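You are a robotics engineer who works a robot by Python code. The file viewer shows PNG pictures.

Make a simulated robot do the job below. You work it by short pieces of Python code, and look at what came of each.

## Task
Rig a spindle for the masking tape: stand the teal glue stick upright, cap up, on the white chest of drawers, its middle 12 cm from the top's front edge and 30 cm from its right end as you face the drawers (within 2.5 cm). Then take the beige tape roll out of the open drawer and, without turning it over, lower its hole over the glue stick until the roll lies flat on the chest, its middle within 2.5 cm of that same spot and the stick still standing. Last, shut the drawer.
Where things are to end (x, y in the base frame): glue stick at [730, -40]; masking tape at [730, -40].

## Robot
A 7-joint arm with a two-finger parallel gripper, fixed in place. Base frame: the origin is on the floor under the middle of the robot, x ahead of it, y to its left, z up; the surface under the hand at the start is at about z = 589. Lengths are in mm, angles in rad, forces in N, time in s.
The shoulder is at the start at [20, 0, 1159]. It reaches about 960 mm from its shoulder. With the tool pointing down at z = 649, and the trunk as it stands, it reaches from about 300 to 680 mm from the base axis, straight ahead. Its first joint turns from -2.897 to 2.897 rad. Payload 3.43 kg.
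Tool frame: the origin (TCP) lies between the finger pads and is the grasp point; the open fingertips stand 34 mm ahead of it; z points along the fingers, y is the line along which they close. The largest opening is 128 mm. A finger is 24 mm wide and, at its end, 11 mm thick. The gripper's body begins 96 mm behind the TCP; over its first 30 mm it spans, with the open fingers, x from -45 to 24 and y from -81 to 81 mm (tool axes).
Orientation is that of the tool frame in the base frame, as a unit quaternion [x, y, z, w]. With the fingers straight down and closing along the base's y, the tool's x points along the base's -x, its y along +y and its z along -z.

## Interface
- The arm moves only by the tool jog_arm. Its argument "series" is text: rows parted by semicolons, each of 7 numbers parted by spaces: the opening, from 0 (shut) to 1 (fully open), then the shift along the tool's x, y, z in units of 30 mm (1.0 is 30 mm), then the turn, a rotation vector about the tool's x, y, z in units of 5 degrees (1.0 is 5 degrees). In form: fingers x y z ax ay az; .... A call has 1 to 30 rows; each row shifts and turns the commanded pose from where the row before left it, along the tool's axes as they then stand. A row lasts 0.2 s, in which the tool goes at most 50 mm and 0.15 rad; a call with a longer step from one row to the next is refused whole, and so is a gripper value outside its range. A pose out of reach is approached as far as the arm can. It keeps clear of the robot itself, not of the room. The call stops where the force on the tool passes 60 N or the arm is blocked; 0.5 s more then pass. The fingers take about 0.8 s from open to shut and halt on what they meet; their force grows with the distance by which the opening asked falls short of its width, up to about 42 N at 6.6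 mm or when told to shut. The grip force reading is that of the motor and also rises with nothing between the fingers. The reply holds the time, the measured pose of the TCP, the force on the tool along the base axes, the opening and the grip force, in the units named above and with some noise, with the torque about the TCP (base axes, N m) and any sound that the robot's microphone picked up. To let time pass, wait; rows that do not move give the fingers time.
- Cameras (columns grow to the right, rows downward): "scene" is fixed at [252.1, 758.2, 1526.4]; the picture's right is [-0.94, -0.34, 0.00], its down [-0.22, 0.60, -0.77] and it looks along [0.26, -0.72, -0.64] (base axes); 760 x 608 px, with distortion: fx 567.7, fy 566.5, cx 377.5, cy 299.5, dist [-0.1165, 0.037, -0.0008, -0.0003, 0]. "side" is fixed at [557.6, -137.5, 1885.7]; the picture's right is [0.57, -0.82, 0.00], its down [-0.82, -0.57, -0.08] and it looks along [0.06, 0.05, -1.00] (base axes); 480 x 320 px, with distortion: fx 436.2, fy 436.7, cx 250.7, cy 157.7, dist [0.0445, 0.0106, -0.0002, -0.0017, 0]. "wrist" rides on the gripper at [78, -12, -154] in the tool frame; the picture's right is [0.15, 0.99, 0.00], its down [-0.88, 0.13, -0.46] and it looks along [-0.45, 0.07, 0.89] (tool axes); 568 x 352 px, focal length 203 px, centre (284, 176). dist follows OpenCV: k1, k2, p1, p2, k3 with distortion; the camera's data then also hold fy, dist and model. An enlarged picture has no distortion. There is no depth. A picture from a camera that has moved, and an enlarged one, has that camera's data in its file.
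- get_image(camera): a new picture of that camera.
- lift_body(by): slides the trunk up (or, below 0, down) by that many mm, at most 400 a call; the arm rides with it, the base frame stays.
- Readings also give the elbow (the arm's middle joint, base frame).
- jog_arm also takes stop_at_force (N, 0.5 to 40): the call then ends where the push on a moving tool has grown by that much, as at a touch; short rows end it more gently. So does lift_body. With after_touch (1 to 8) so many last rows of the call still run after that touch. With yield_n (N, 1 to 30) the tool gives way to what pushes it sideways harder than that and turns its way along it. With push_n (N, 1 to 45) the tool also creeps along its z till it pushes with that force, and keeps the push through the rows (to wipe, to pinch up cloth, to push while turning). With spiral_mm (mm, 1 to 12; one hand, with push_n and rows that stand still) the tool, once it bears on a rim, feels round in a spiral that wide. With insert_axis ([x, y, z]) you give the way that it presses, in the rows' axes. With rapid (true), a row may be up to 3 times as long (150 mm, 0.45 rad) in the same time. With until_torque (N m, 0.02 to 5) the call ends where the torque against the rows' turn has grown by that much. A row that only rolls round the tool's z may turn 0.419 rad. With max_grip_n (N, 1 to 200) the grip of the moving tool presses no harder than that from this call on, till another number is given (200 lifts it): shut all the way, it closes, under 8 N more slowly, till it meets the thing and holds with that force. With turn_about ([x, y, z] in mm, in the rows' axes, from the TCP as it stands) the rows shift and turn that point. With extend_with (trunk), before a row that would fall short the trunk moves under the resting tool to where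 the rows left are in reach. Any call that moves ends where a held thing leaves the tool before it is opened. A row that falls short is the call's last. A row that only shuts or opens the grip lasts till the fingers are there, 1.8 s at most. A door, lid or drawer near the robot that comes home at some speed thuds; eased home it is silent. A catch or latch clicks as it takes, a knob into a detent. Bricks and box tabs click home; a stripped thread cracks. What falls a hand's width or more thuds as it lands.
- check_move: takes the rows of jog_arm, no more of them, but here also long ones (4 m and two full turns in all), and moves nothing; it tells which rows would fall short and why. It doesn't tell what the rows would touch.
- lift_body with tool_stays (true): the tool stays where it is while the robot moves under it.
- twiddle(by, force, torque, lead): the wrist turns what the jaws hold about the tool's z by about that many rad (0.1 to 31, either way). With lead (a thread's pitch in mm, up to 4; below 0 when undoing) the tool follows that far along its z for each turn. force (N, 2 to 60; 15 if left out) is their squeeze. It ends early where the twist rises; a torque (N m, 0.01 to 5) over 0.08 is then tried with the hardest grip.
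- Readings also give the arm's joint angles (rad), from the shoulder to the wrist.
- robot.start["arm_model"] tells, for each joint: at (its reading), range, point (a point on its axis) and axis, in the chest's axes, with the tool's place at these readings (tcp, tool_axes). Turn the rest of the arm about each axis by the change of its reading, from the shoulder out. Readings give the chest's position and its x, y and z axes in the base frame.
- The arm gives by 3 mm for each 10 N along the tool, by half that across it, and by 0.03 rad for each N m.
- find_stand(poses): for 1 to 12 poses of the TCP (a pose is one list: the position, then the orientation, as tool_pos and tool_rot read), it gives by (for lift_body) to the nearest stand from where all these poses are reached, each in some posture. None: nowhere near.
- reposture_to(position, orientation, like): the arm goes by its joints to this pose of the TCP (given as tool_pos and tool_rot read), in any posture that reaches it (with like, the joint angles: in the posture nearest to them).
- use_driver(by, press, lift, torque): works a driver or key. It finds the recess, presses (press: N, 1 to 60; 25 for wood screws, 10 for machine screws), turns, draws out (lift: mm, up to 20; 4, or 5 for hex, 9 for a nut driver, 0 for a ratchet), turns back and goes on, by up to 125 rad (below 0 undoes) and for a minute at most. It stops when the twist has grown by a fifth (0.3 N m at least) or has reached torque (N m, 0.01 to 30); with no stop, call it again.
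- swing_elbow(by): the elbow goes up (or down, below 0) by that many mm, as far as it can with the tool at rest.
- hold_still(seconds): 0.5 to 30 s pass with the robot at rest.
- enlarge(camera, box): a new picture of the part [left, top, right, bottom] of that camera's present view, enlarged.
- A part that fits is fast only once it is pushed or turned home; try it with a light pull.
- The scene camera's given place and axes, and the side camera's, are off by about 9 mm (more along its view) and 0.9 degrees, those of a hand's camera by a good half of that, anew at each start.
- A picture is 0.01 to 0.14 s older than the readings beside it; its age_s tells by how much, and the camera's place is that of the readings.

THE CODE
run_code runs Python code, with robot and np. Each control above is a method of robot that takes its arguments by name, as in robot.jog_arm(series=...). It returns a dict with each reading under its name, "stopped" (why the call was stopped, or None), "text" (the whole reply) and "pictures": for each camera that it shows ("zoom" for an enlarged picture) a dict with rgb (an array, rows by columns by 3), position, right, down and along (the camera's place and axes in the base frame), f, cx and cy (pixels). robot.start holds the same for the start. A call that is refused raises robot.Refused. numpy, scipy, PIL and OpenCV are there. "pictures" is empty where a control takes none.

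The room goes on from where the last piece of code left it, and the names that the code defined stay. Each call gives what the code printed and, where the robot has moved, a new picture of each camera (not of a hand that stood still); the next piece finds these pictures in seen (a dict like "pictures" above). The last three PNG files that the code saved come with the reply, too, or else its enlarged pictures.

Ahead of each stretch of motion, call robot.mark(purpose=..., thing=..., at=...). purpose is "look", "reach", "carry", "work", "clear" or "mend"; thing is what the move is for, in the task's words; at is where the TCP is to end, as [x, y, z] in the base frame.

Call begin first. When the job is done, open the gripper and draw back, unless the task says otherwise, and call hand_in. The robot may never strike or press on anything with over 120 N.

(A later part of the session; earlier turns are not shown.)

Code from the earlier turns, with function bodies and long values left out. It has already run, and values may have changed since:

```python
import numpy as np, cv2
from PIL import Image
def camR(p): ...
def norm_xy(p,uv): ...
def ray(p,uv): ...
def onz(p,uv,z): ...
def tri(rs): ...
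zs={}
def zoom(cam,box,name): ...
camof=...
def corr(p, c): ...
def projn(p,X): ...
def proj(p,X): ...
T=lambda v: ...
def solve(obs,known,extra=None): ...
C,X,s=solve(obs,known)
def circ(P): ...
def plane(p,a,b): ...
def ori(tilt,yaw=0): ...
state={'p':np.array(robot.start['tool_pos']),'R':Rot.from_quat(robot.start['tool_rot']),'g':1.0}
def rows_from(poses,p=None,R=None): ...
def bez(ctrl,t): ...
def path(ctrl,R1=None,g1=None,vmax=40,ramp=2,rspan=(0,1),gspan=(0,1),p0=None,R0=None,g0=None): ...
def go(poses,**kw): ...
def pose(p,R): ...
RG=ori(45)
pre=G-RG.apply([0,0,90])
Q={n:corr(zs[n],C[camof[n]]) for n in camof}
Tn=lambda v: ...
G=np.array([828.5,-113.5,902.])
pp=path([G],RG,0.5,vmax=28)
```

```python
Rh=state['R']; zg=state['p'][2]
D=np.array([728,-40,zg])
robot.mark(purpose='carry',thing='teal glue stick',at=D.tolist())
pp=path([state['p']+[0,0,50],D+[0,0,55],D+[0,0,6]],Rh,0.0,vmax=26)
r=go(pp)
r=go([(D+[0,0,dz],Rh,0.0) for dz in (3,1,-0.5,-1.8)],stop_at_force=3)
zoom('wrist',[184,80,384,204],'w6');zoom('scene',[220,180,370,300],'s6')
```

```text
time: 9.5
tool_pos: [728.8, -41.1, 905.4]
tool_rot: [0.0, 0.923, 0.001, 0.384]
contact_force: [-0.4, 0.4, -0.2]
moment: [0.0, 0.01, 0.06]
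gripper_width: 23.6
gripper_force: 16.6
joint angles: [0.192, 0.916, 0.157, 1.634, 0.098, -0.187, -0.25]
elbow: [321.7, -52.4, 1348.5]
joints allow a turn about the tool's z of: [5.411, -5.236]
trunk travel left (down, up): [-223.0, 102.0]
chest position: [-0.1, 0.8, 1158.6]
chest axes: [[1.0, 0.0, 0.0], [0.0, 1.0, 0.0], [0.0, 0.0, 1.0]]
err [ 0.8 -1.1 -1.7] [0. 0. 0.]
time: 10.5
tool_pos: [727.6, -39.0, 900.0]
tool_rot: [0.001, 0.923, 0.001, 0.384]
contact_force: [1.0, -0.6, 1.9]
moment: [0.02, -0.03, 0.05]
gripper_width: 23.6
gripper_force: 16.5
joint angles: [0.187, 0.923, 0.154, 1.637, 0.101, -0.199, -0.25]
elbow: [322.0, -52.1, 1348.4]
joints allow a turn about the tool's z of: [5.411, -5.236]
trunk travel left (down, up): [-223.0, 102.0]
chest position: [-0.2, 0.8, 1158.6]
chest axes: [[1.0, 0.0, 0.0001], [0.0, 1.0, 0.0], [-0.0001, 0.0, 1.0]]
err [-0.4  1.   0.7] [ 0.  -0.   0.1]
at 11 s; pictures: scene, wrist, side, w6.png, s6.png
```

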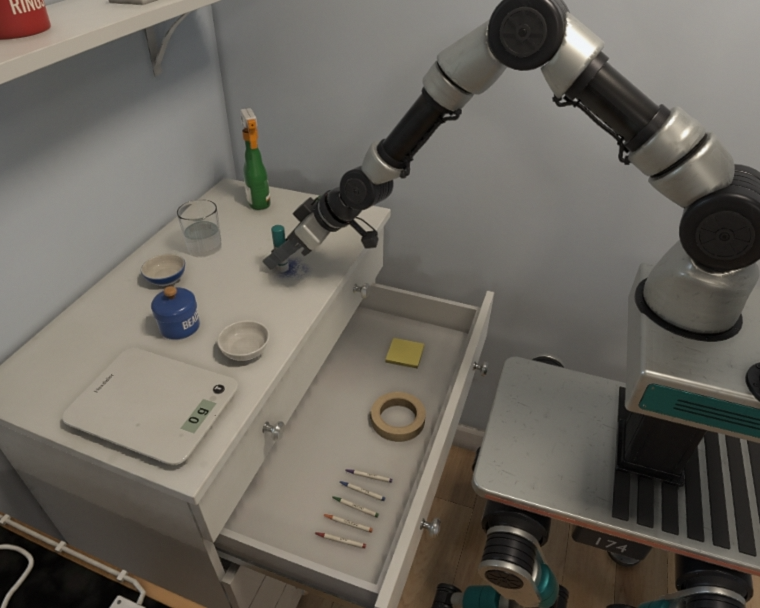

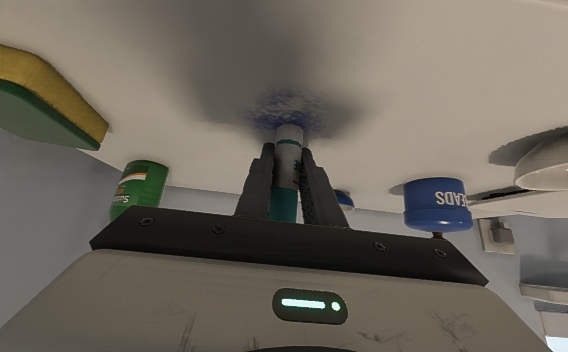

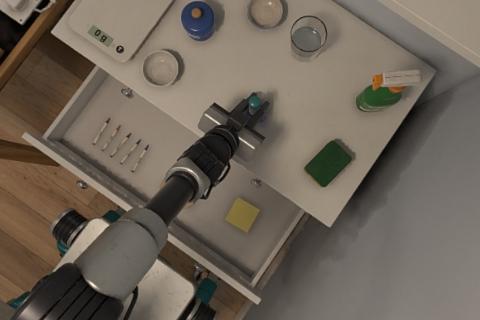

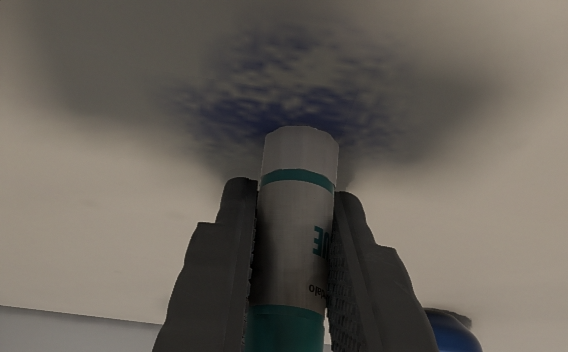

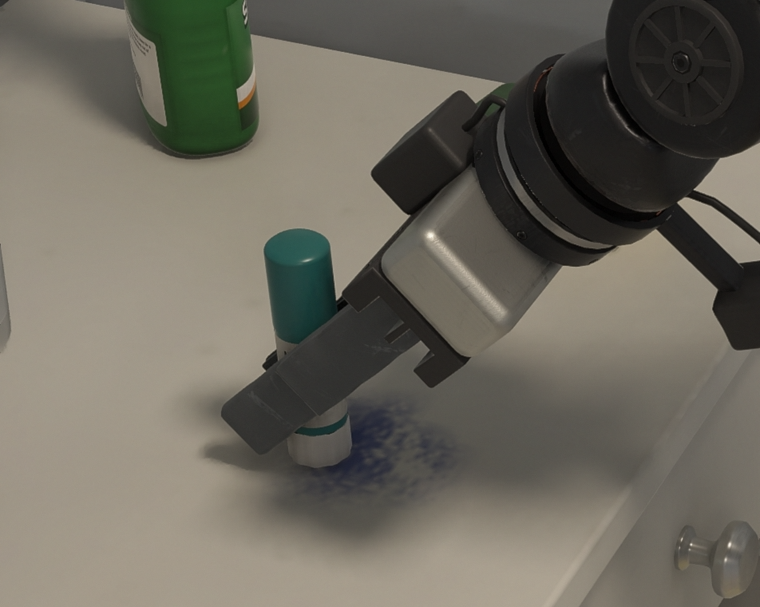

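```python
p=state['p'].copy();Rh=state['R']
back=p-Rh.apply([0,0,75])
RT=ori(12);TG=np.array([450.5,28.5,630.]);tpre=TG-RT.apply([0,0,50])
p2=path([back+[-70,5,50],[420,28.5,960],tpre],RT,1.0,p0=back,R0=Rh,g0=0.5,vmax=44,gspan=(0,0.5),rspan=(0,0.75))
tips=np.array([q+R.apply([-12,0,34]) for q,R,g in p2]);print(tips)
print(robot.check_move(series=rows_from([(back,Rh,.5)]+p2+[(TG,RT,1)]))['text'])
robot.mark(purpose='clear',thing='teal glue stick',at=back.tolist())
r=go([(p,Rh,0.5)]+path([back],Rh,0.5,g0=0.5,vmax=28,ramp=1))
robot.mark(purpose='reach',thing='beige tape roll',at=TG.tolist())
r=go(p2)
zoom('wrist',[170,40,410,189],'w7');zoom('scene',[330,340,480,460],'s7');zoom('scene',[220,180,370,300],'s8')
```

```text
[[694.9 -37.9 943.7]
 [668.4 -33.5 950.8]
 [627.1 -24.3 950.1]
 [587.1 -13.9 938.2]
 [550.9  -3.5 916.5]
 [520.2   5.8 886.9]
 [495.9  13.5 851.6]
 [477.8  19.4 812.6]
 [465.3  23.7 771.6]
 [459.1  26.5 730.5]
 [457.4  28.  689.3]
 [458.1  28.4 661.9]
 [458.9  28.5 648.1]]
every row is in reach
time: 12.4
tool_pos: [676.1, -36.1, 953.0]
tool_rot: [0.001, 0.923, 0.0, 0.384]
contact_force: [-0.6, -0.4, 0.1]
moment: [-0.02, 0.01, 0.01]
gripper_width: 63.8
gripper_force: 0.2
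joint angles: [0.218, 0.721, 0.178, 1.871, 0.096, -0.229, -0.234]
elbow: [277.0, -49.1, 1407.6]
joints allow a turn about the tool's z of: [5.411, -5.236]
trunk travel left (down, up): [-223.0, 102.0]
chest position: [-0.1, 0.8, 1158.6]
chest axes: [[1.0, 0.0, 0.0], [0.0, 1.0, 0.0], [0.0, 0.0, 1.0]]
err [1.7 3.  0.1] [ 0.1 -0.  -0. ]
time: 15.5
tool_pos: [439.7, 25.7, 679.2]
tool_rot: [0.0, 0.995, -0.001, 0.103]
contact_force: [0.2, -0.1, 0.9]
moment: [0.01, -0.01, -0.02]
gripper_width: 127.7
gripper_force: 0.0
joint angles: [-0.03, 1.141, 0.038, 2.025, 0.204, -0.234, -0.161]
elbow: [363.3, 10.2, 1274.4]
joints allow a turn about the tool's z of: [5.061, -5.061]
trunk travel left (down, up): [-223.0, 102.0]
chest position: [-0.1, 0.8, 1158.6]
chest axes: [[1.0, 0.0, 0.0], [0.0, 1.0, 0.0], [0.0, 0.0, 1.0]]
err [-0.4 -2.8  0.3] [ 0.1  0.2 -0. ]
at 16 s; pictures: scene, wrist, side, w7.png, s7.png, s8.png
```

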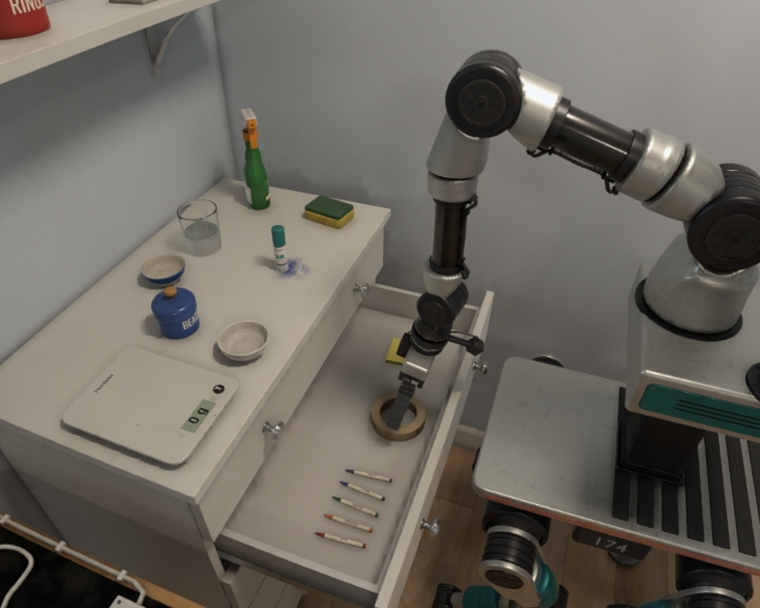

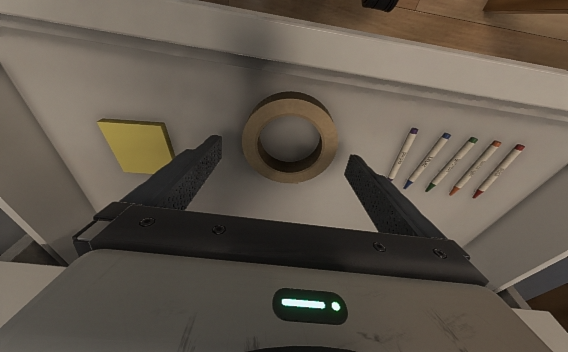

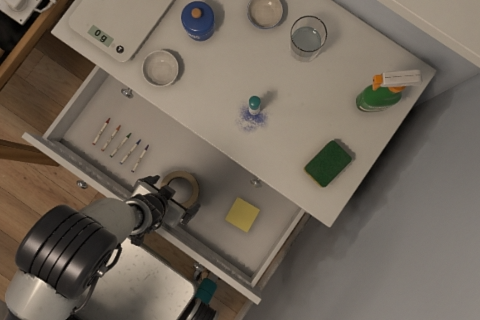

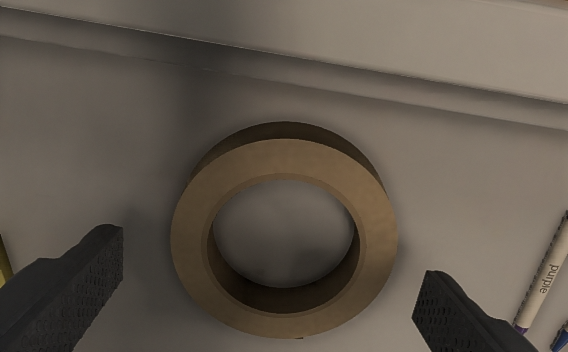

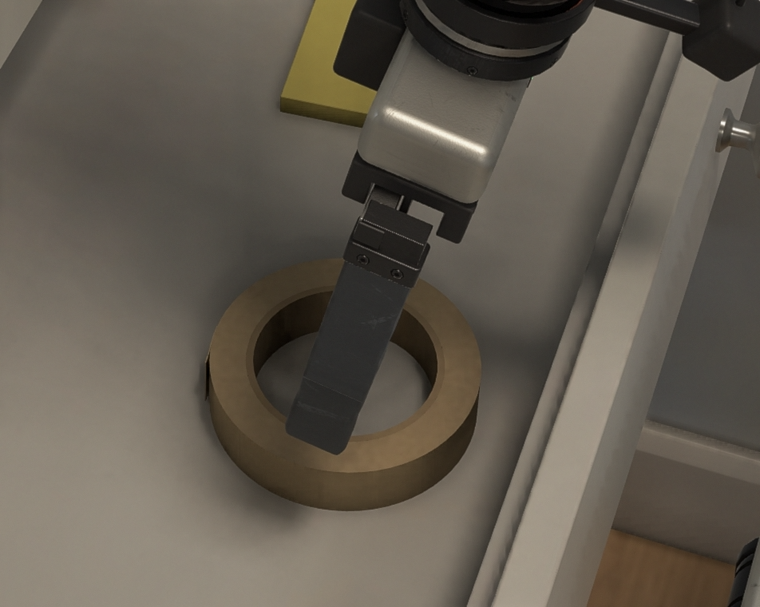

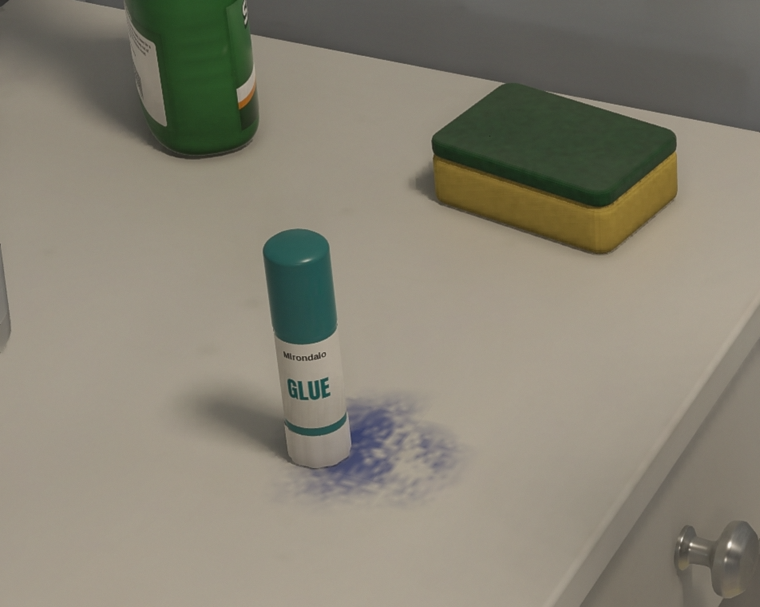

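```python
camof.update(w7='wrist',s7='scene',s8='scene')
Q={n:corr(zs[n],C[camof[n]]) for n in camof}
for v in ([-12,75,34],[12,75,34]): print('s7',proj(Q['s7'],Tn(v)))
for v in ([12,-64,34],[12,64,34],[-12,-64,34],[-12,64,34]): print('w7',proj(Q['w7'],Tn(v)))
for z in (610,613,616):
    print(z,circ([onz(Q['w7'],uv,z) for uv in [(171,238),(398,238),(284,139),(284,338)]]),circ([onz(Q['w7'],uv,z) for uv in [(207,245),(360,245),(284,179),(284,314)]]))
im=zs['w7']['rgb'].copy();im=cv2.resize(im,None,fx=2,fy=2)
for rr,z in((56,613),(38,613),(56,589)):
  for a in np.linspace(0,2*np.pi,48):
    u=proj(Q['w7'],[456+rr*np.cos(a),28.5+rr*np.sin(a),z])*2;cv2.circle(im,(int(u[0]),int(u[1])),1,(255,0,0),-1)
Image.fromarray(im).save('ov.png')
print('stick',onz(Q['s8'],(296,246),955))
```

```text
s7 [283.7 437.3]
s7 [341.1 462.5]
w7 [119.4 225.3]
w7 [423.1 268.3]
w7 [119.1 279.5]
w7 [407.6 318.2]
610 (array([456.6,  32.7]), np.float64(56.0968919800832)) (array([456.8,  32.5]), np.float64(38.29460510796437))
613 (array([454.8,  32.4]), np.float64(55.28949400321045)) (array([455. ,  32.2]), np.float64(37.74343398960133))
616 (array([453.1,  32.2]), np.float64(54.48209602633407)) (array([453.3,  32. ]), np.float64(37.192262871237865))
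stick [729.9 -39.6 955. ]
at 16 s; pictures: ov.png
```

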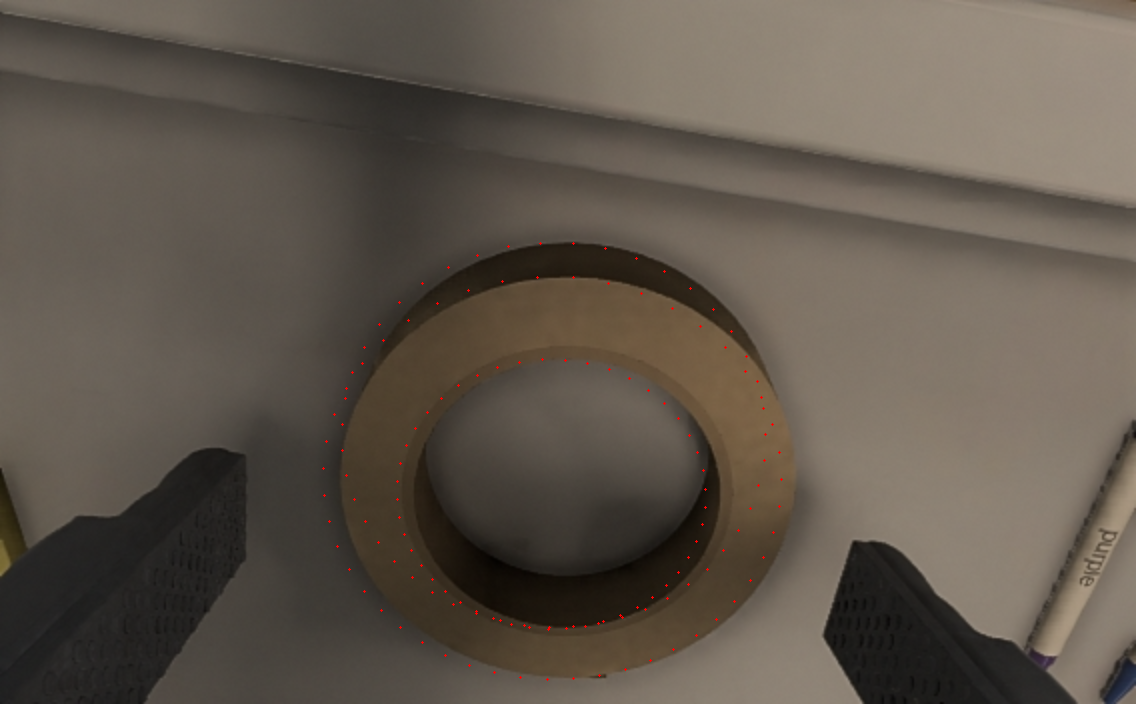

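```python
TG=np.array([450.8,30.3,629.5])
robot.mark(purpose='reach',thing='beige tape roll',at=TG.tolist())
p=state['p']
pp=path([[p[0]+2,TG[1],p[2]-10],[TG[0]-4,TG[1],TG[2]+20],TG],RT,1.0,vmax=15,ramp=1)
r=go(pp+[(TG,RT,0.0)],max_grip_n=22)
zoom('wrist',[170,70,410,219],'w9');zoom('scene',[330,340,480,460],'s9')
```

```text
time: 18.0
tool_pos: [452.1, 31.0, 629.5]
tool_rot: [-0.001, 0.994, -0.001, 0.106]
contact_force: [0.2, -0.3, 0.4]
moment: [-0.03, -0.02, 0.02]
gripper_width: 109.7
gripper_force: 20.7
joint angles: [-0.04, 1.285, 0.04, 1.892, 0.202, -0.251, -0.155]
elbow: [377.5, 18.4, 1224.7]
joints allow a turn about the tool's z of: [4.887, -5.061]
trunk travel left (down, up): [-223.0, 102.0]
chest position: [-0.1, 0.8, 1158.6]
chest axes: [[1.0, 0.0, 0.0], [0.0, 1.0, 0.0], [0.0, 0.0, 1.0]]
err [1.3 0.7 0. ] [ 0.1 -0.2 -0.1]
at 18 s; pictures: scene, wrist, side, w9.png, s9.png
```

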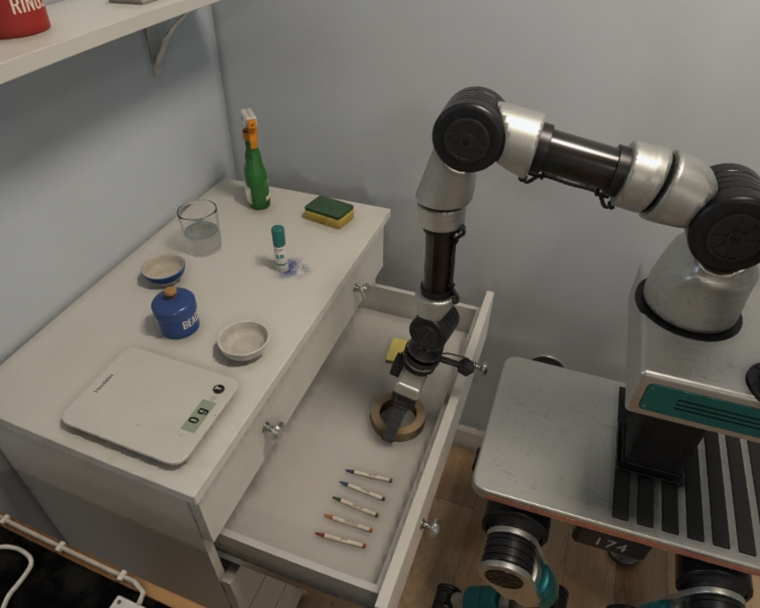

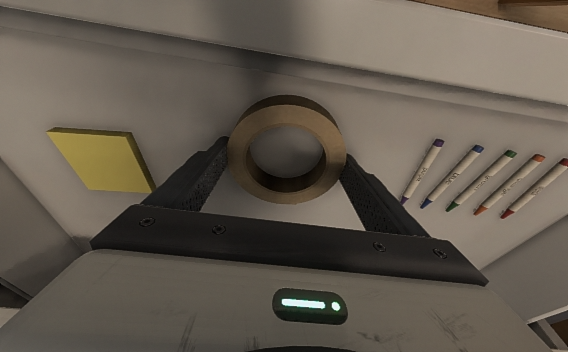

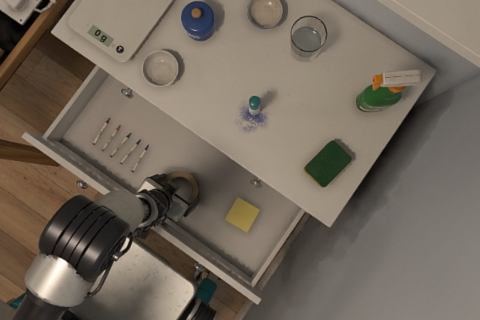

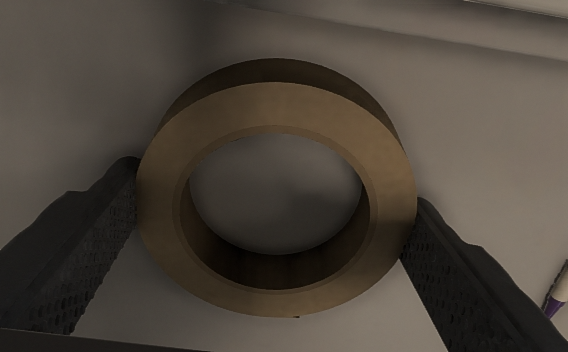

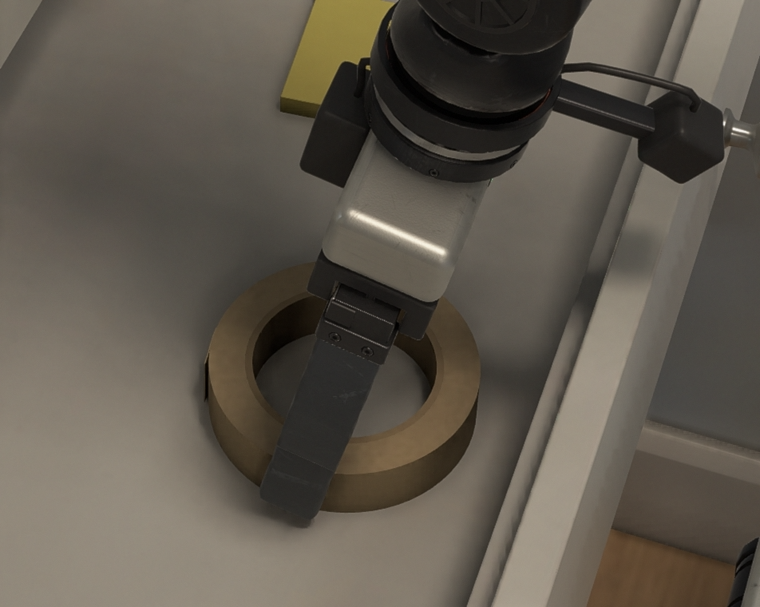

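```python
p=state['p'].copy();Rh=state['R']
over=np.array([724.5,-39.5,1020.]);down=np.array([724.5,-39.5,898.5])
pp=path([[448,31,900],[450,25,1070],[600,-20,1050],over],Rh,0.0,vmax=42)
print(np.array([q+[60,0,-42] for q,_,_ in pp]))
print(robot.check_move(series=rows_from(pp+[(down,Rh,0)]))['text'])
robot.mark(purpose='carry',thing='beige tape roll',at=down.tolist())
r=go(pp)
zoom('wrist',[170,70,410,219],'w10');zoom('scene',[200,160,370,296],'s10')
```

```text
[[511.9  31.  601.1]
 [511.6  30.9 628.4]
 [511.3  30.7 669.3]
 [511.6  30.2 710.2]
 [512.8  29.4 751.1]
 [515.5  28.1 791.8]
 [520.2  26.2 832.4]
 [528.1  23.2 872.4]
 [541.   18.9 910.9]
 [561.1  12.6 945.9]
 [590.2   4.1 973. ]
 [626.4  -5.7 988.9]
 [665.7 -15.4 994.3]
 [705.5 -24.5 992.7]
 [745.1 -32.6 986.6]
 [771.4 -37.4 981.1]
 [784.5 -39.5 978. ]]
every row is in reach
time: 22.0
tool_pos: [722.2, -41.2, 1019.3]
tool_rot: [-0.001, 0.994, 0.0, 0.106]
contact_force: [0.9, -0.5, -0.3]
moment: [0.01, -0.02, -0.01]
gripper_width: 109.6
gripper_force: 20.5
joint angles: [-0.028, 0.93, -0.194, 0.986, 0.199, 1.028, -0.159]
elbow: [328.7, -0.2, 1346.3]
joints allow a turn about the tool's z of: [3.491, -3.142]
trunk travel left (down, up): [-223.0, 102.0]
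chest position: [-0.1, 0.8, 1158.9]
chest axes: [[1.0, 0.0, 0.0], [0.0, 1.0, 0.0], [0.0, 0.0, 1.0]]
err [-2.3 -1.7 -0.7] [-0.1 -0.   0. ]
at 22 s; pictures: scene, wrist, side, w10.png, s10.png
```

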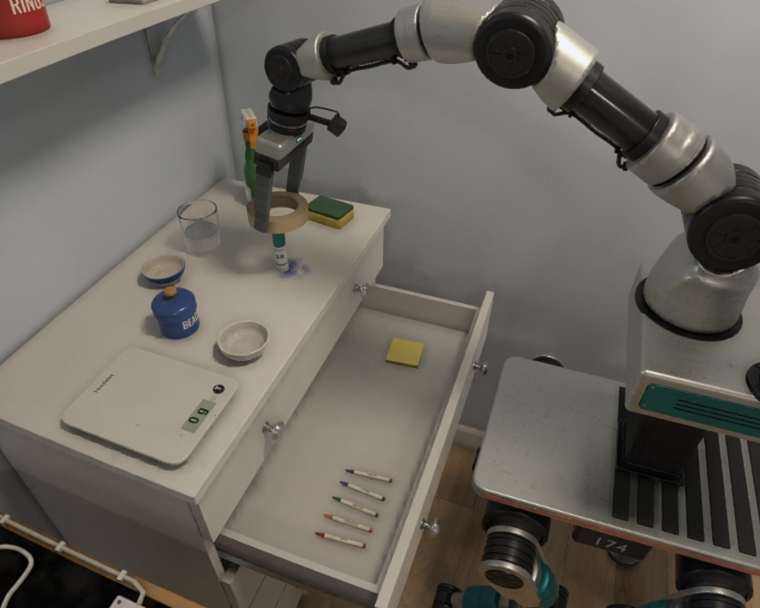

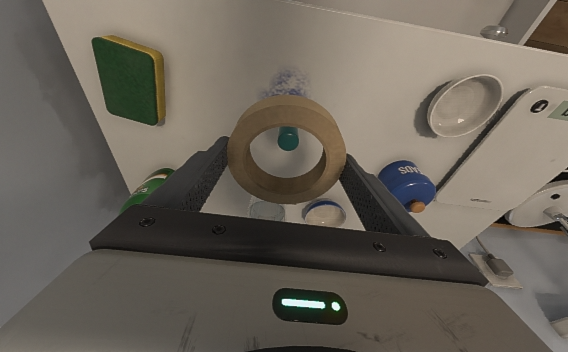

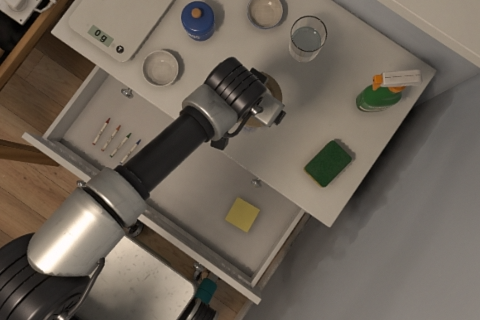

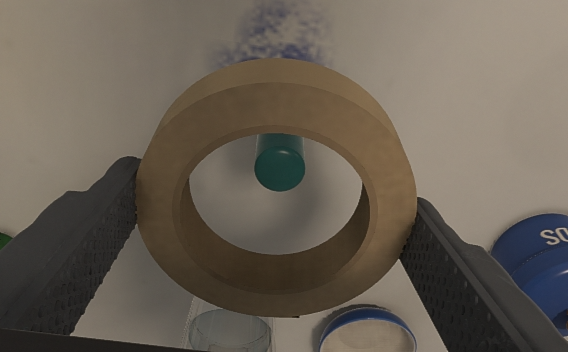

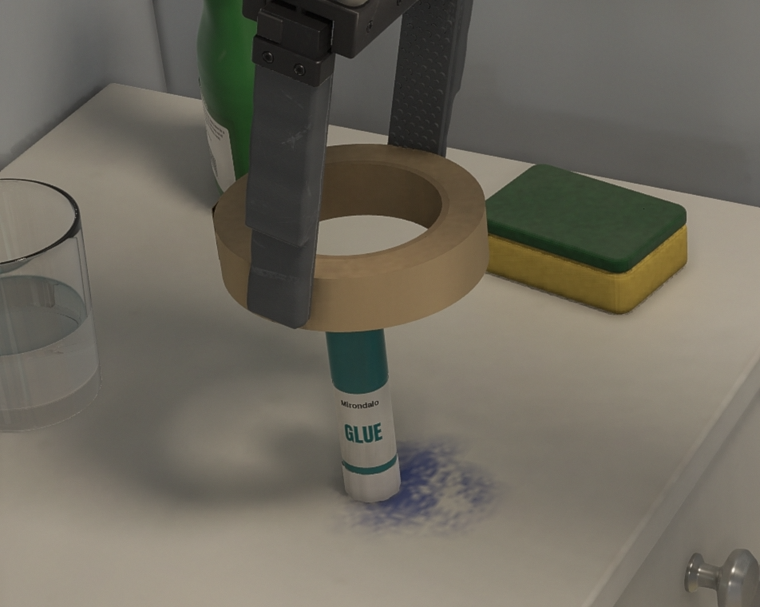

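```python
camof.update(w10='wrist',s10='scene')
Q={n:corr(zs[n],C[camof[n]]) for n in camof}
st,_=tri([ray(Q['w10'],(280,170)),ray(Q['s8'],(296,246))])
tc,tr=circ([onz(Q['w10'],uv,state['p'][2]-17.5) for uv in [(136,198),(416,198),(276,82),(276,316)]])
print('stick',st,_,'tape',tc,tr)
assert np.linalg.norm(st[:2]-tc)<9
down=np.array([724.3,-39.8,898.5])
robot.mark(purpose='carry',thing='beige tape roll',at=down.tolist())
r=go(path([down+[0,0,90],down+[0,0,8]],Rh,0.0,vmax=22))
r=go([(down+[0,0,dz],Rh,0.0) for dz in (5,2.5,0.5,-1,-2.5,-4)],stop_at_force=3.5)
zoom('wrist',[170,70,410,219],'w11');zoom('scene',[210,180,380,316],'s11')
```

```text
stick [729.9 -37.9 956.7] [1.1732328820760414, 1.1732328820761981] tape [728.9 -39.5] 55.44583493192581
time: 24.0
tool_pos: [724.3, -39.3, 908.2]
tool_rot: [-0.001, 0.994, 0.0, 0.106]
contact_force: [-0.1, -0.9, -1.5]
moment: [-0.02, -0.03, -0.01]
gripper_width: 109.6
gripper_force: 20.7
joint angles: [-0.019, 1.077, -0.168, 1.03, 0.211, 0.838, -0.171]
elbow: [356.2, 1.7, 1298.1]
joints allow a turn about the tool's z of: [3.491, -3.316]
trunk travel left (down, up): [-223.0, 102.0]
chest position: [0.0, 0.8, 1158.9]
chest axes: [[1.0, 0.0, -0.0001], [0.0, 1.0, 0.0], [0.0001, 0.0, 1.0]]
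err [0.  0.5 1.7] [-0.1 -0.   0. ]
time: 25.4
tool_pos: [724.5, -41.0, 901.0]
tool_rot: [-0.001, 0.994, 0.0, 0.106]
contact_force: [0.1, 0.1, 0.2]
moment: [-0.07, -0.03, 0.02]
gripper_width: 109.6
gripper_force: 20.4
joint angles: [-0.019, 1.091, -0.166, 1.026, 0.211, 0.829, -0.171]
elbow: [355.1, -0.8, 1295.8]
joints allow a turn about the tool's z of: [3.491, -3.316]
trunk travel left (down, up): [-223.0, 102.0]
chest position: [-0.1, 0.8, 1158.8]
chest axes: [[1.0, 0.0, 0.0001], [0.0, 1.0, 0.0], [-0.0001, 0.0, 1.0]]
stopped in row 5: the force on the tool changed by as much as was asked; the commanded pose now lies on the row's line, as far along as the tool got
err [ 0.2 -1.2  6.5] [-0.1 -0.   0. ]
at 25 s; pictures: scene, wrist, side, w11.png, s11.png
```

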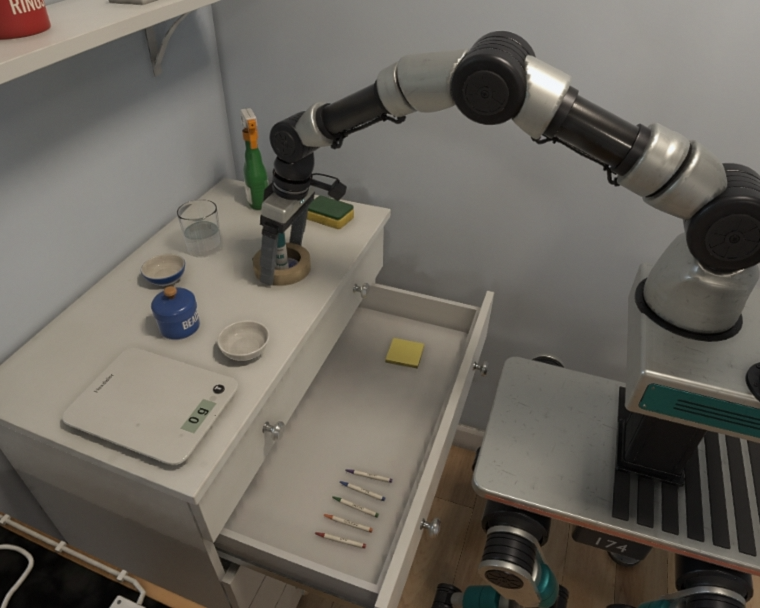

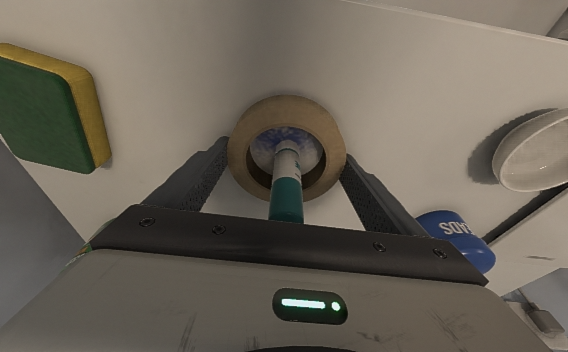

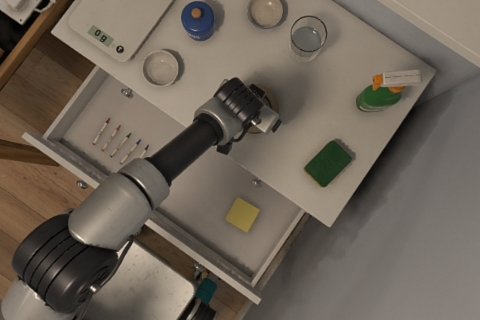

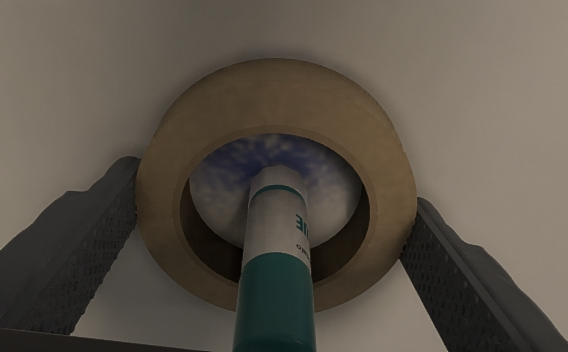

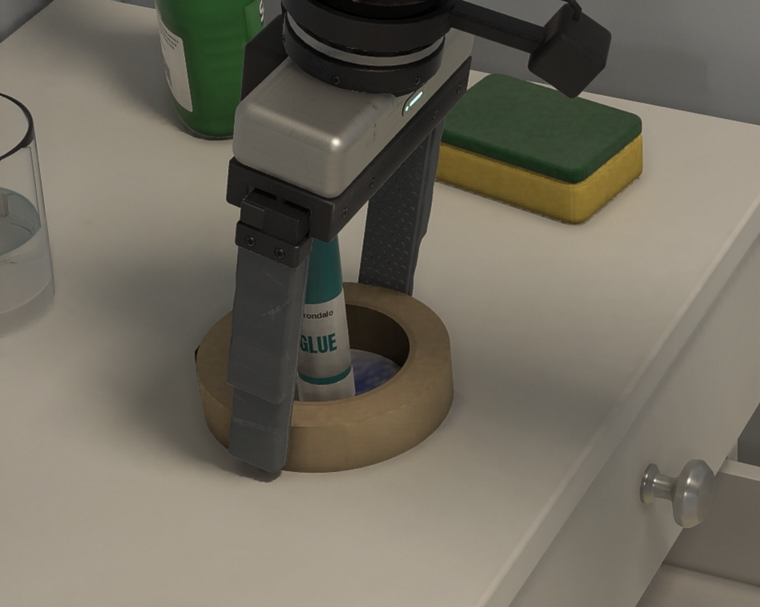

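```python
p=state['p'].copy();Rh=state['R']
back=p+np.array([-45,0,70])
corner=np.array([-12,0,34.])
def push_pose(x,z=668):
    R=ori(np.interp(x,[340,560],[15,30])); return (np.array([x,58,z])-R.apply(corner),R,0.0)
ps=push_pose(323)
p2=path([back+[-110,10,50],[300,58,930],[ps[0][0]-8,58,810],ps[0]],ps[1],0.0,p0=back,R0=Rh,g0=1.0,vmax=44,gspan=(0.15,0.7))
print(np.array([np.r_[q+R.apply(corner),g] for q,R,g in p2]))
print(robot.check_move(series=rows_from([(back,Rh,1)]+p2+[push_pose(x) for x in (340,380,420,470,520,570,625)]))['text'])
print('face',onz(Q['s3'],(388,607),696),onz(Q['s3'],(590,0),696),onz(Q['w2'],(545,88),696),onz(Q['w2'],(100,5),696))
print('upper knob base',tri([ray(Q['s2'],(470,222)),ray(Q['w3'],(291,97))]),tri([ray(Q['s1'],(102,433)),ray(Q['w1'],(376,235))]))
```

```text
[[685.1 -39.5 945.4   1. ]
 [657.5 -35.  951.3   1. ]
 [615.5 -26.2 952.8   1. ]
 [574.  -16.3 948.5   0.9]
 [533.3  -5.7 939.5   0.7]
 [493.9   5.1 926.5   0.6]
 [456.   15.9 909.5   0.4]
 [420.2  26.4 888.2   0.3]
 [387.6  36.2 862.2   0.2]
 [359.6  44.9 830.9   0. ]
 [338.3  51.6 794.3   0. ]
 [325.6  55.9 753.6   0. ]
 [321.4  57.7 710.9   0. ]
 [322.1  58.  682.3   0. ]
 [323.   58.  668.    0. ]]
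would fall short: row 11, 12, 13 (row 11: joint 4 at its end (1 is at the shoulder); short by 7.0 mm and 0.0 rad; another posture of the arm reaches the last pose; with extend_with the robot looks for a place from which the rows are in reach)
face [338.5 442.4 696. ] [336.3 162.1 696. ] [339.5 443.7 696. ] [338.3  49.  696. ]
upper knob base (array([617.3, 259.6, 766.8]), [0.05537792940164004, 0.05537792940191251]) (array([ 616.7, -143.3,  765.8]), [0.17412230723519914, 0.17412230723514613])
at 25 s; pictures: scene, wrist, side
```

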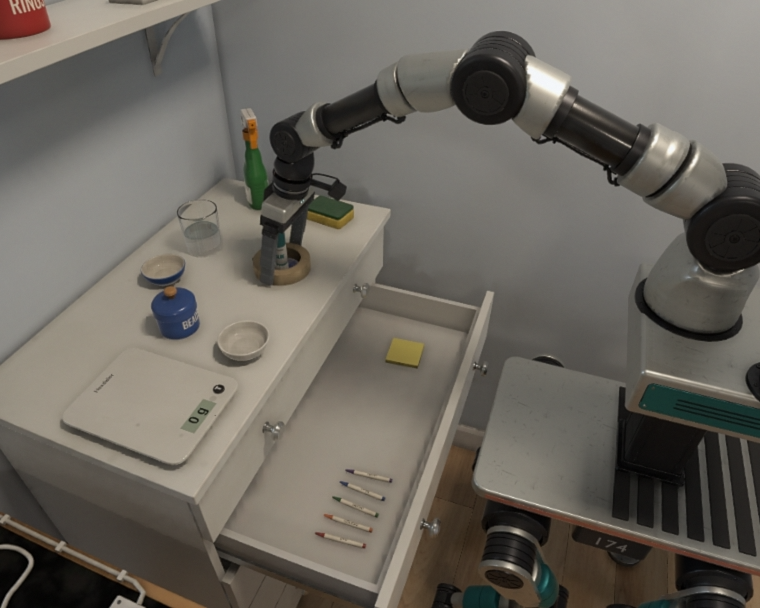

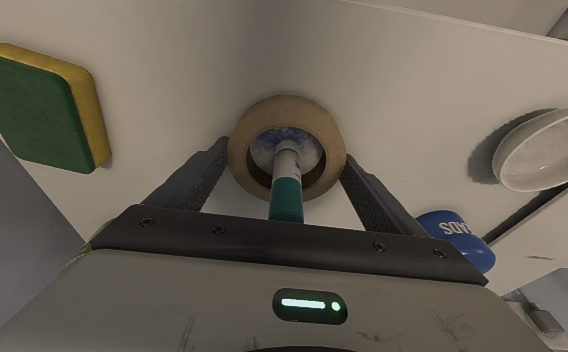

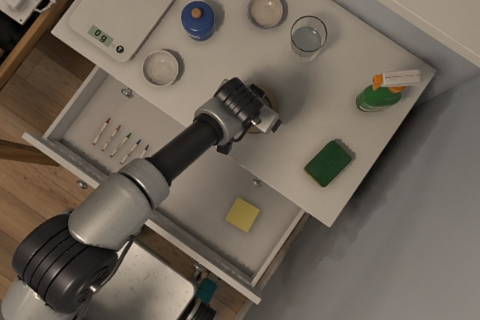

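```python
for t0 in (8,5,2):
    def push_pose(x,z=670):
        R=ori(np.interp(x,[340,570],[t0,30])); return (np.array([x,58,z])-R.apply(corner),R,0.0)
    ps=push_pose(323)
    p2=path([back+[-110,10,50],[320,58,900],[ps[0][0]-10,58,790],ps[0]],ps[1],0.0,p0=back,R0=Rh,g0=1.0,vmax=44,gspan=(0.15,0.7),rspan=(0,0.7))
    print(t0,robot.check_move(series=rows_from([(back,Rh,1)]+p2+[push_pose(x) for x in (340,380,420,470,520,570,625)]))['text'])
print(np.array([np.r_[q+R.apply(corner),g] for q,R,g in p2]))
```

```text
8 every row is in reach
5 every row is in reach
2 every row is in reach
[[685.4 -39.5 944.9   1. ]
 [658.5 -35.2 949.7   1. ]
 [617.7 -26.6 948.9   1. ]
 [577.8 -16.9 941.9   0.9]
 [538.9  -6.6 930.4   0.7]
 [501.4   3.8 915.3   0.6]
 [465.4  14.2 896.8   0.4]
 [431.2  24.3 875.1   0.3]
 [399.2  33.8 849.9   0.2]
 [370.4  42.4 821.    0. ]
 [346.8  49.7 788.2   0. ]
 [329.8  54.9 751.2   0. ]
 [321.9  57.5 711.    0. ]
 [321.8  58.  683.6   0. ]
 [323.   58.  670.    0. ]]
at 25 s; pictures: scene, wrist, side
```

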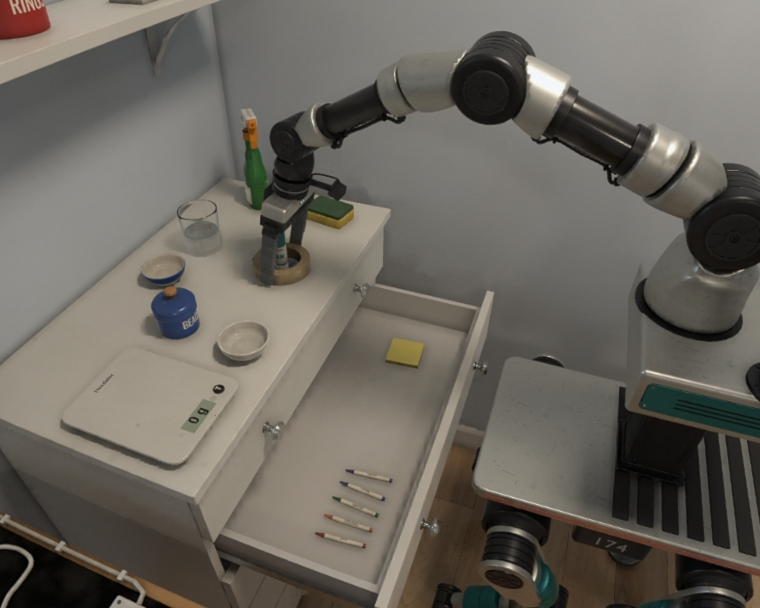

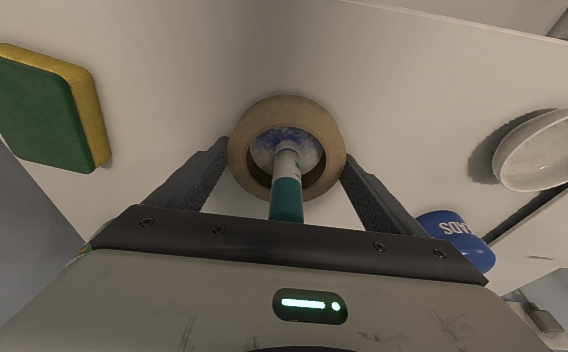

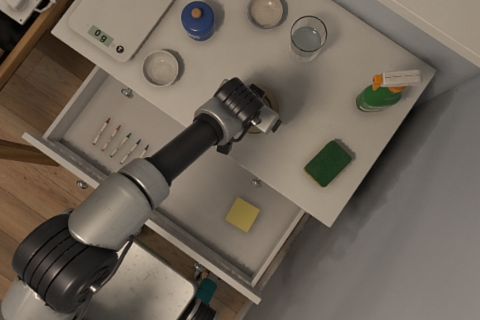

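```python
t0=7
ps=push_pose(321)
p2=path([back+[-110,10,50],[320,58,900],[ps[0][0]-10,58,790],ps[0]],ps[1],0.0,p0=back,R0=Rh,g0=1.0,vmax=42,gspan=(0.15,0.7),rspan=(0,0.7))
t=robot.check_move(series=rows_from([(back,Rh,1)]+p2+[push_pose(x) for x in (340,380,420,470,520,570,625)]))['text'];print(t)
assert 'every row' in t
robot.mark(purpose='clear',thing='beige tape roll',at=back.tolist())
r=go([(p,Rh,1.0)]+path([p+[-5,0,40],back],Rh,1.0,g0=1.0,vmax=30,ramp=1))
robot.mark(purpose='reach',thing='drawer',at=ps[0].tolist())
r=go(p2)
zoom('scene',[210,180,380,316],'s12');zoom('side',[195,70,315,150],'e');zoom('scene',[380,330,550,466],'s13')
```

```text
every row is in reach
time: 27.3
tool_pos: [680.5, -40.8, 971.7]
tool_rot: [-0.001, 0.994, -0.001, 0.107]
contact_force: [0.0, -0.1, -0.1]
moment: [0.0, -0.01, -0.02]
gripper_width: 127.1
gripper_force: 0.1
joint angles: [-0.035, 0.848, -0.171, 1.29, 0.195, 0.806, -0.187]
elbow: [314.1, 3.2, 1368.7]
joints allow a turn about the tool's z of: [3.665, -3.491]
trunk travel left (down, up): [-223.0, 102.0]
chest position: [-0.1, 0.8, 1158.9]
chest axes: [[1.0, 0.0, 0.0], [0.0, 1.0, 0.0], [0.0, 0.0, 1.0]]
err [1.  0.2 0.7] [ 0.1 -0.1 -0. ]
time: 30.8
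tool_pos: [302.7, 58.1, 702.1]
tool_rot: [0.0, 0.998, -0.001, 0.059]
contact_force: [0.2, -0.3, -0.4]
moment: [-0.01, 0.01, -0.02]
gripper_width: 52.4
gripper_force: 0.1
joint angles: [-0.134, 1.091, 0.086, 2.374, 0.229, -0.449, -0.044]
elbow: [352.2, 48.1, 1296.0]
joints allow a turn about the tool's z of: [4.712, -5.236]
trunk travel left (down, up): [-223.0, 102.0]
chest position: [-0.1, 0.9, 1158.9]
chest axes: [[1.0, 0.0, 0.0], [0.0, 1.0, -0.0002], [0.0, 0.0002, 1.0]]
err [-2.2  0.1 -0.2] [ 0.1  0.2 -0. ]
at 32 s; pictures: scene, wrist, side, s12.png, e.png, s13.png
```

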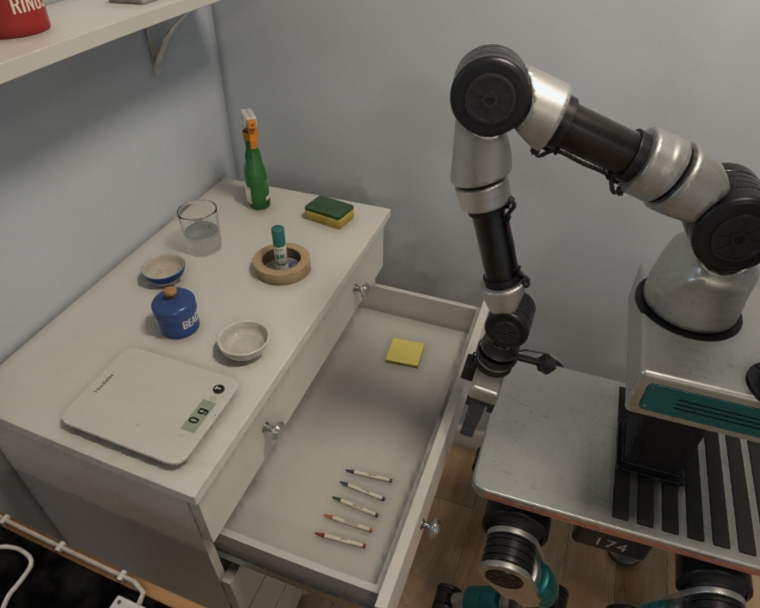

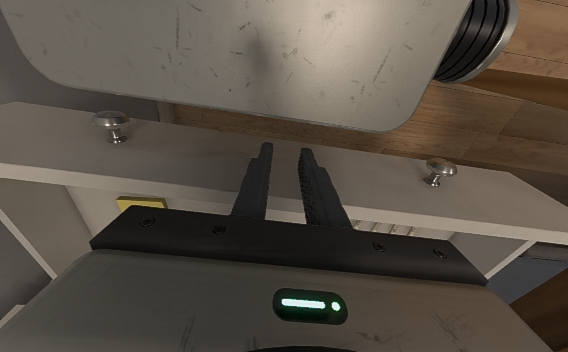

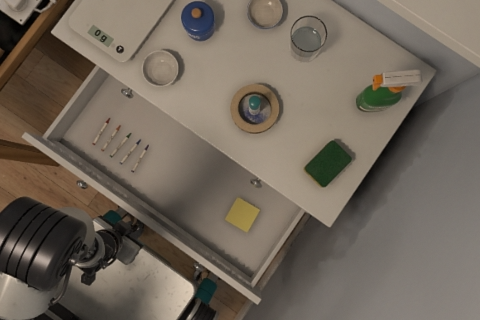

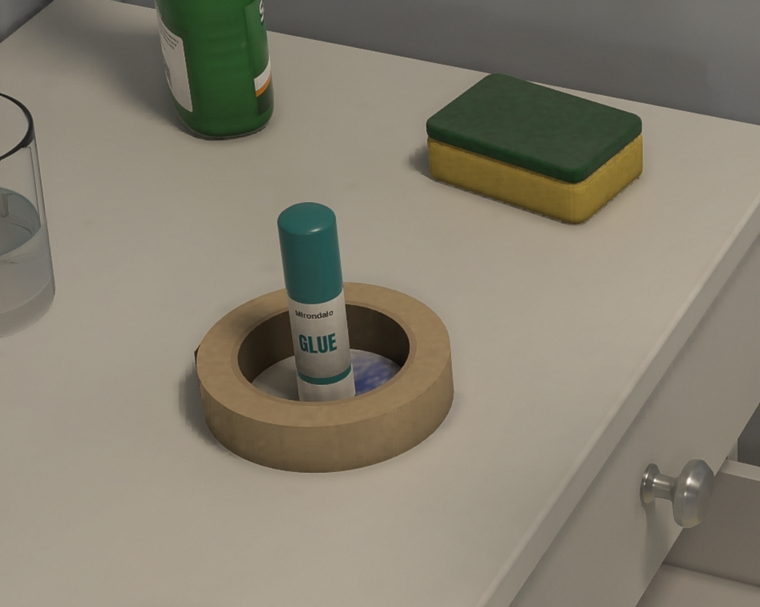

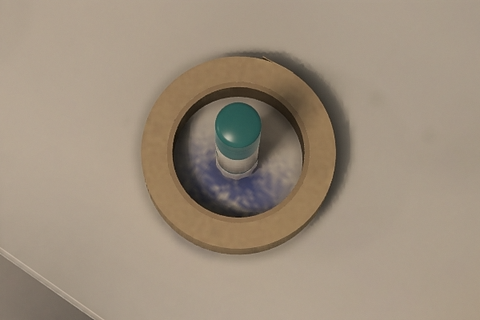

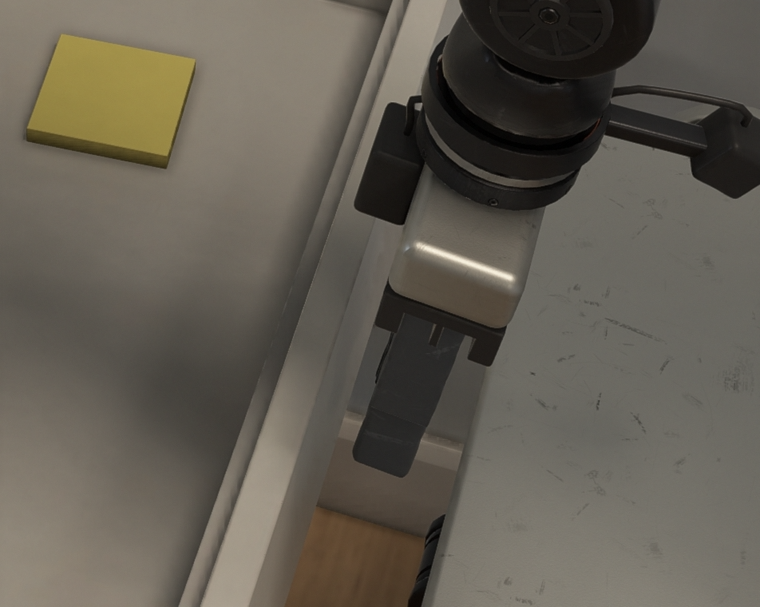

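```python
xs=[326,332,337,342,349,359,372]+list(range(388,565,16))+[578,589,597,602]
end=push_pose(618)
robot.mark(purpose='work',thing='drawer',at=end[0].tolist())
r=go([push_pose(x) for x in xs],max_grip_n=200)
if r['stopped'] is None and abs(r['contact_force'][0])<25:
    r=go([push_pose(x) for x in (606,610,613,616,618.5,621,623.5,626)],stop_at_force=8)
print('corner',Tn(corner))
zoom('scene',[170,290,450,600],'s14')
```

```text
time: 38.2
tool_pos: [574.4, 58.5, 693.8]
tool_rot: [0.0, 0.966, 0.0, 0.259]
contact_force: [0.7, -0.2, -0.7]
moment: [-0.01, -0.01, -0.03]
gripper_width: 0.2
gripper_force: 32.4
joint angles: [-0.115, 1.21, 0.023, 1.796, 0.213, -0.391, -0.101]
elbow: [368.3, 41.8, 1257.3]
joints allow a turn about the tool's z of: [4.887, -5.236]
trunk travel left (down, up): [-223.0, 102.0]
chest position: [-0.1, 0.8, 1158.9]
chest axes: [[1.0, 0.0, 0.0], [0.0, 1.0, 0.0], [0.0, 0.0, 1.0]]
err [-0.2  0.5  0.4] [ 0. -0.  0.]
time: 40.3
tool_pos: [590.0, 56.8, 692.2]
tool_rot: [0.0, 0.966, -0.001, 0.259]
contact_force: [-0.5, -0.3, 0.3]
moment: [0.04, -0.04, 0.0]
gripper_width: 0.2
gripper_force: 32.0
joint angles: [-0.119, 1.22, 0.012, 1.742, 0.218, -0.346, -0.105]
elbow: [370.4, 40.7, 1249.8]
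joints allow a turn about the tool's z of: [4.887, -5.236]
trunk travel left (down, up): [-223.0, 102.0]
chest position: [-0.2, 0.8, 1158.8]
chest axes: [[1.0, 0.0, 0.0001], [0.0, 1.0, 0.0], [-0.0001, 0.0, 1.0]]
heard: click
stopped in row 8: the force on the tool changed by as much as was asked; the commanded pose now lies on the row's line, as far along as the tool got
err [-8.6 -1.2 -1.2] [ 0.1 -0.  -0. ]
corner [617.4  56.7 668.8]
at 40 s; pictures: scene, wrist, side, s14.png
```

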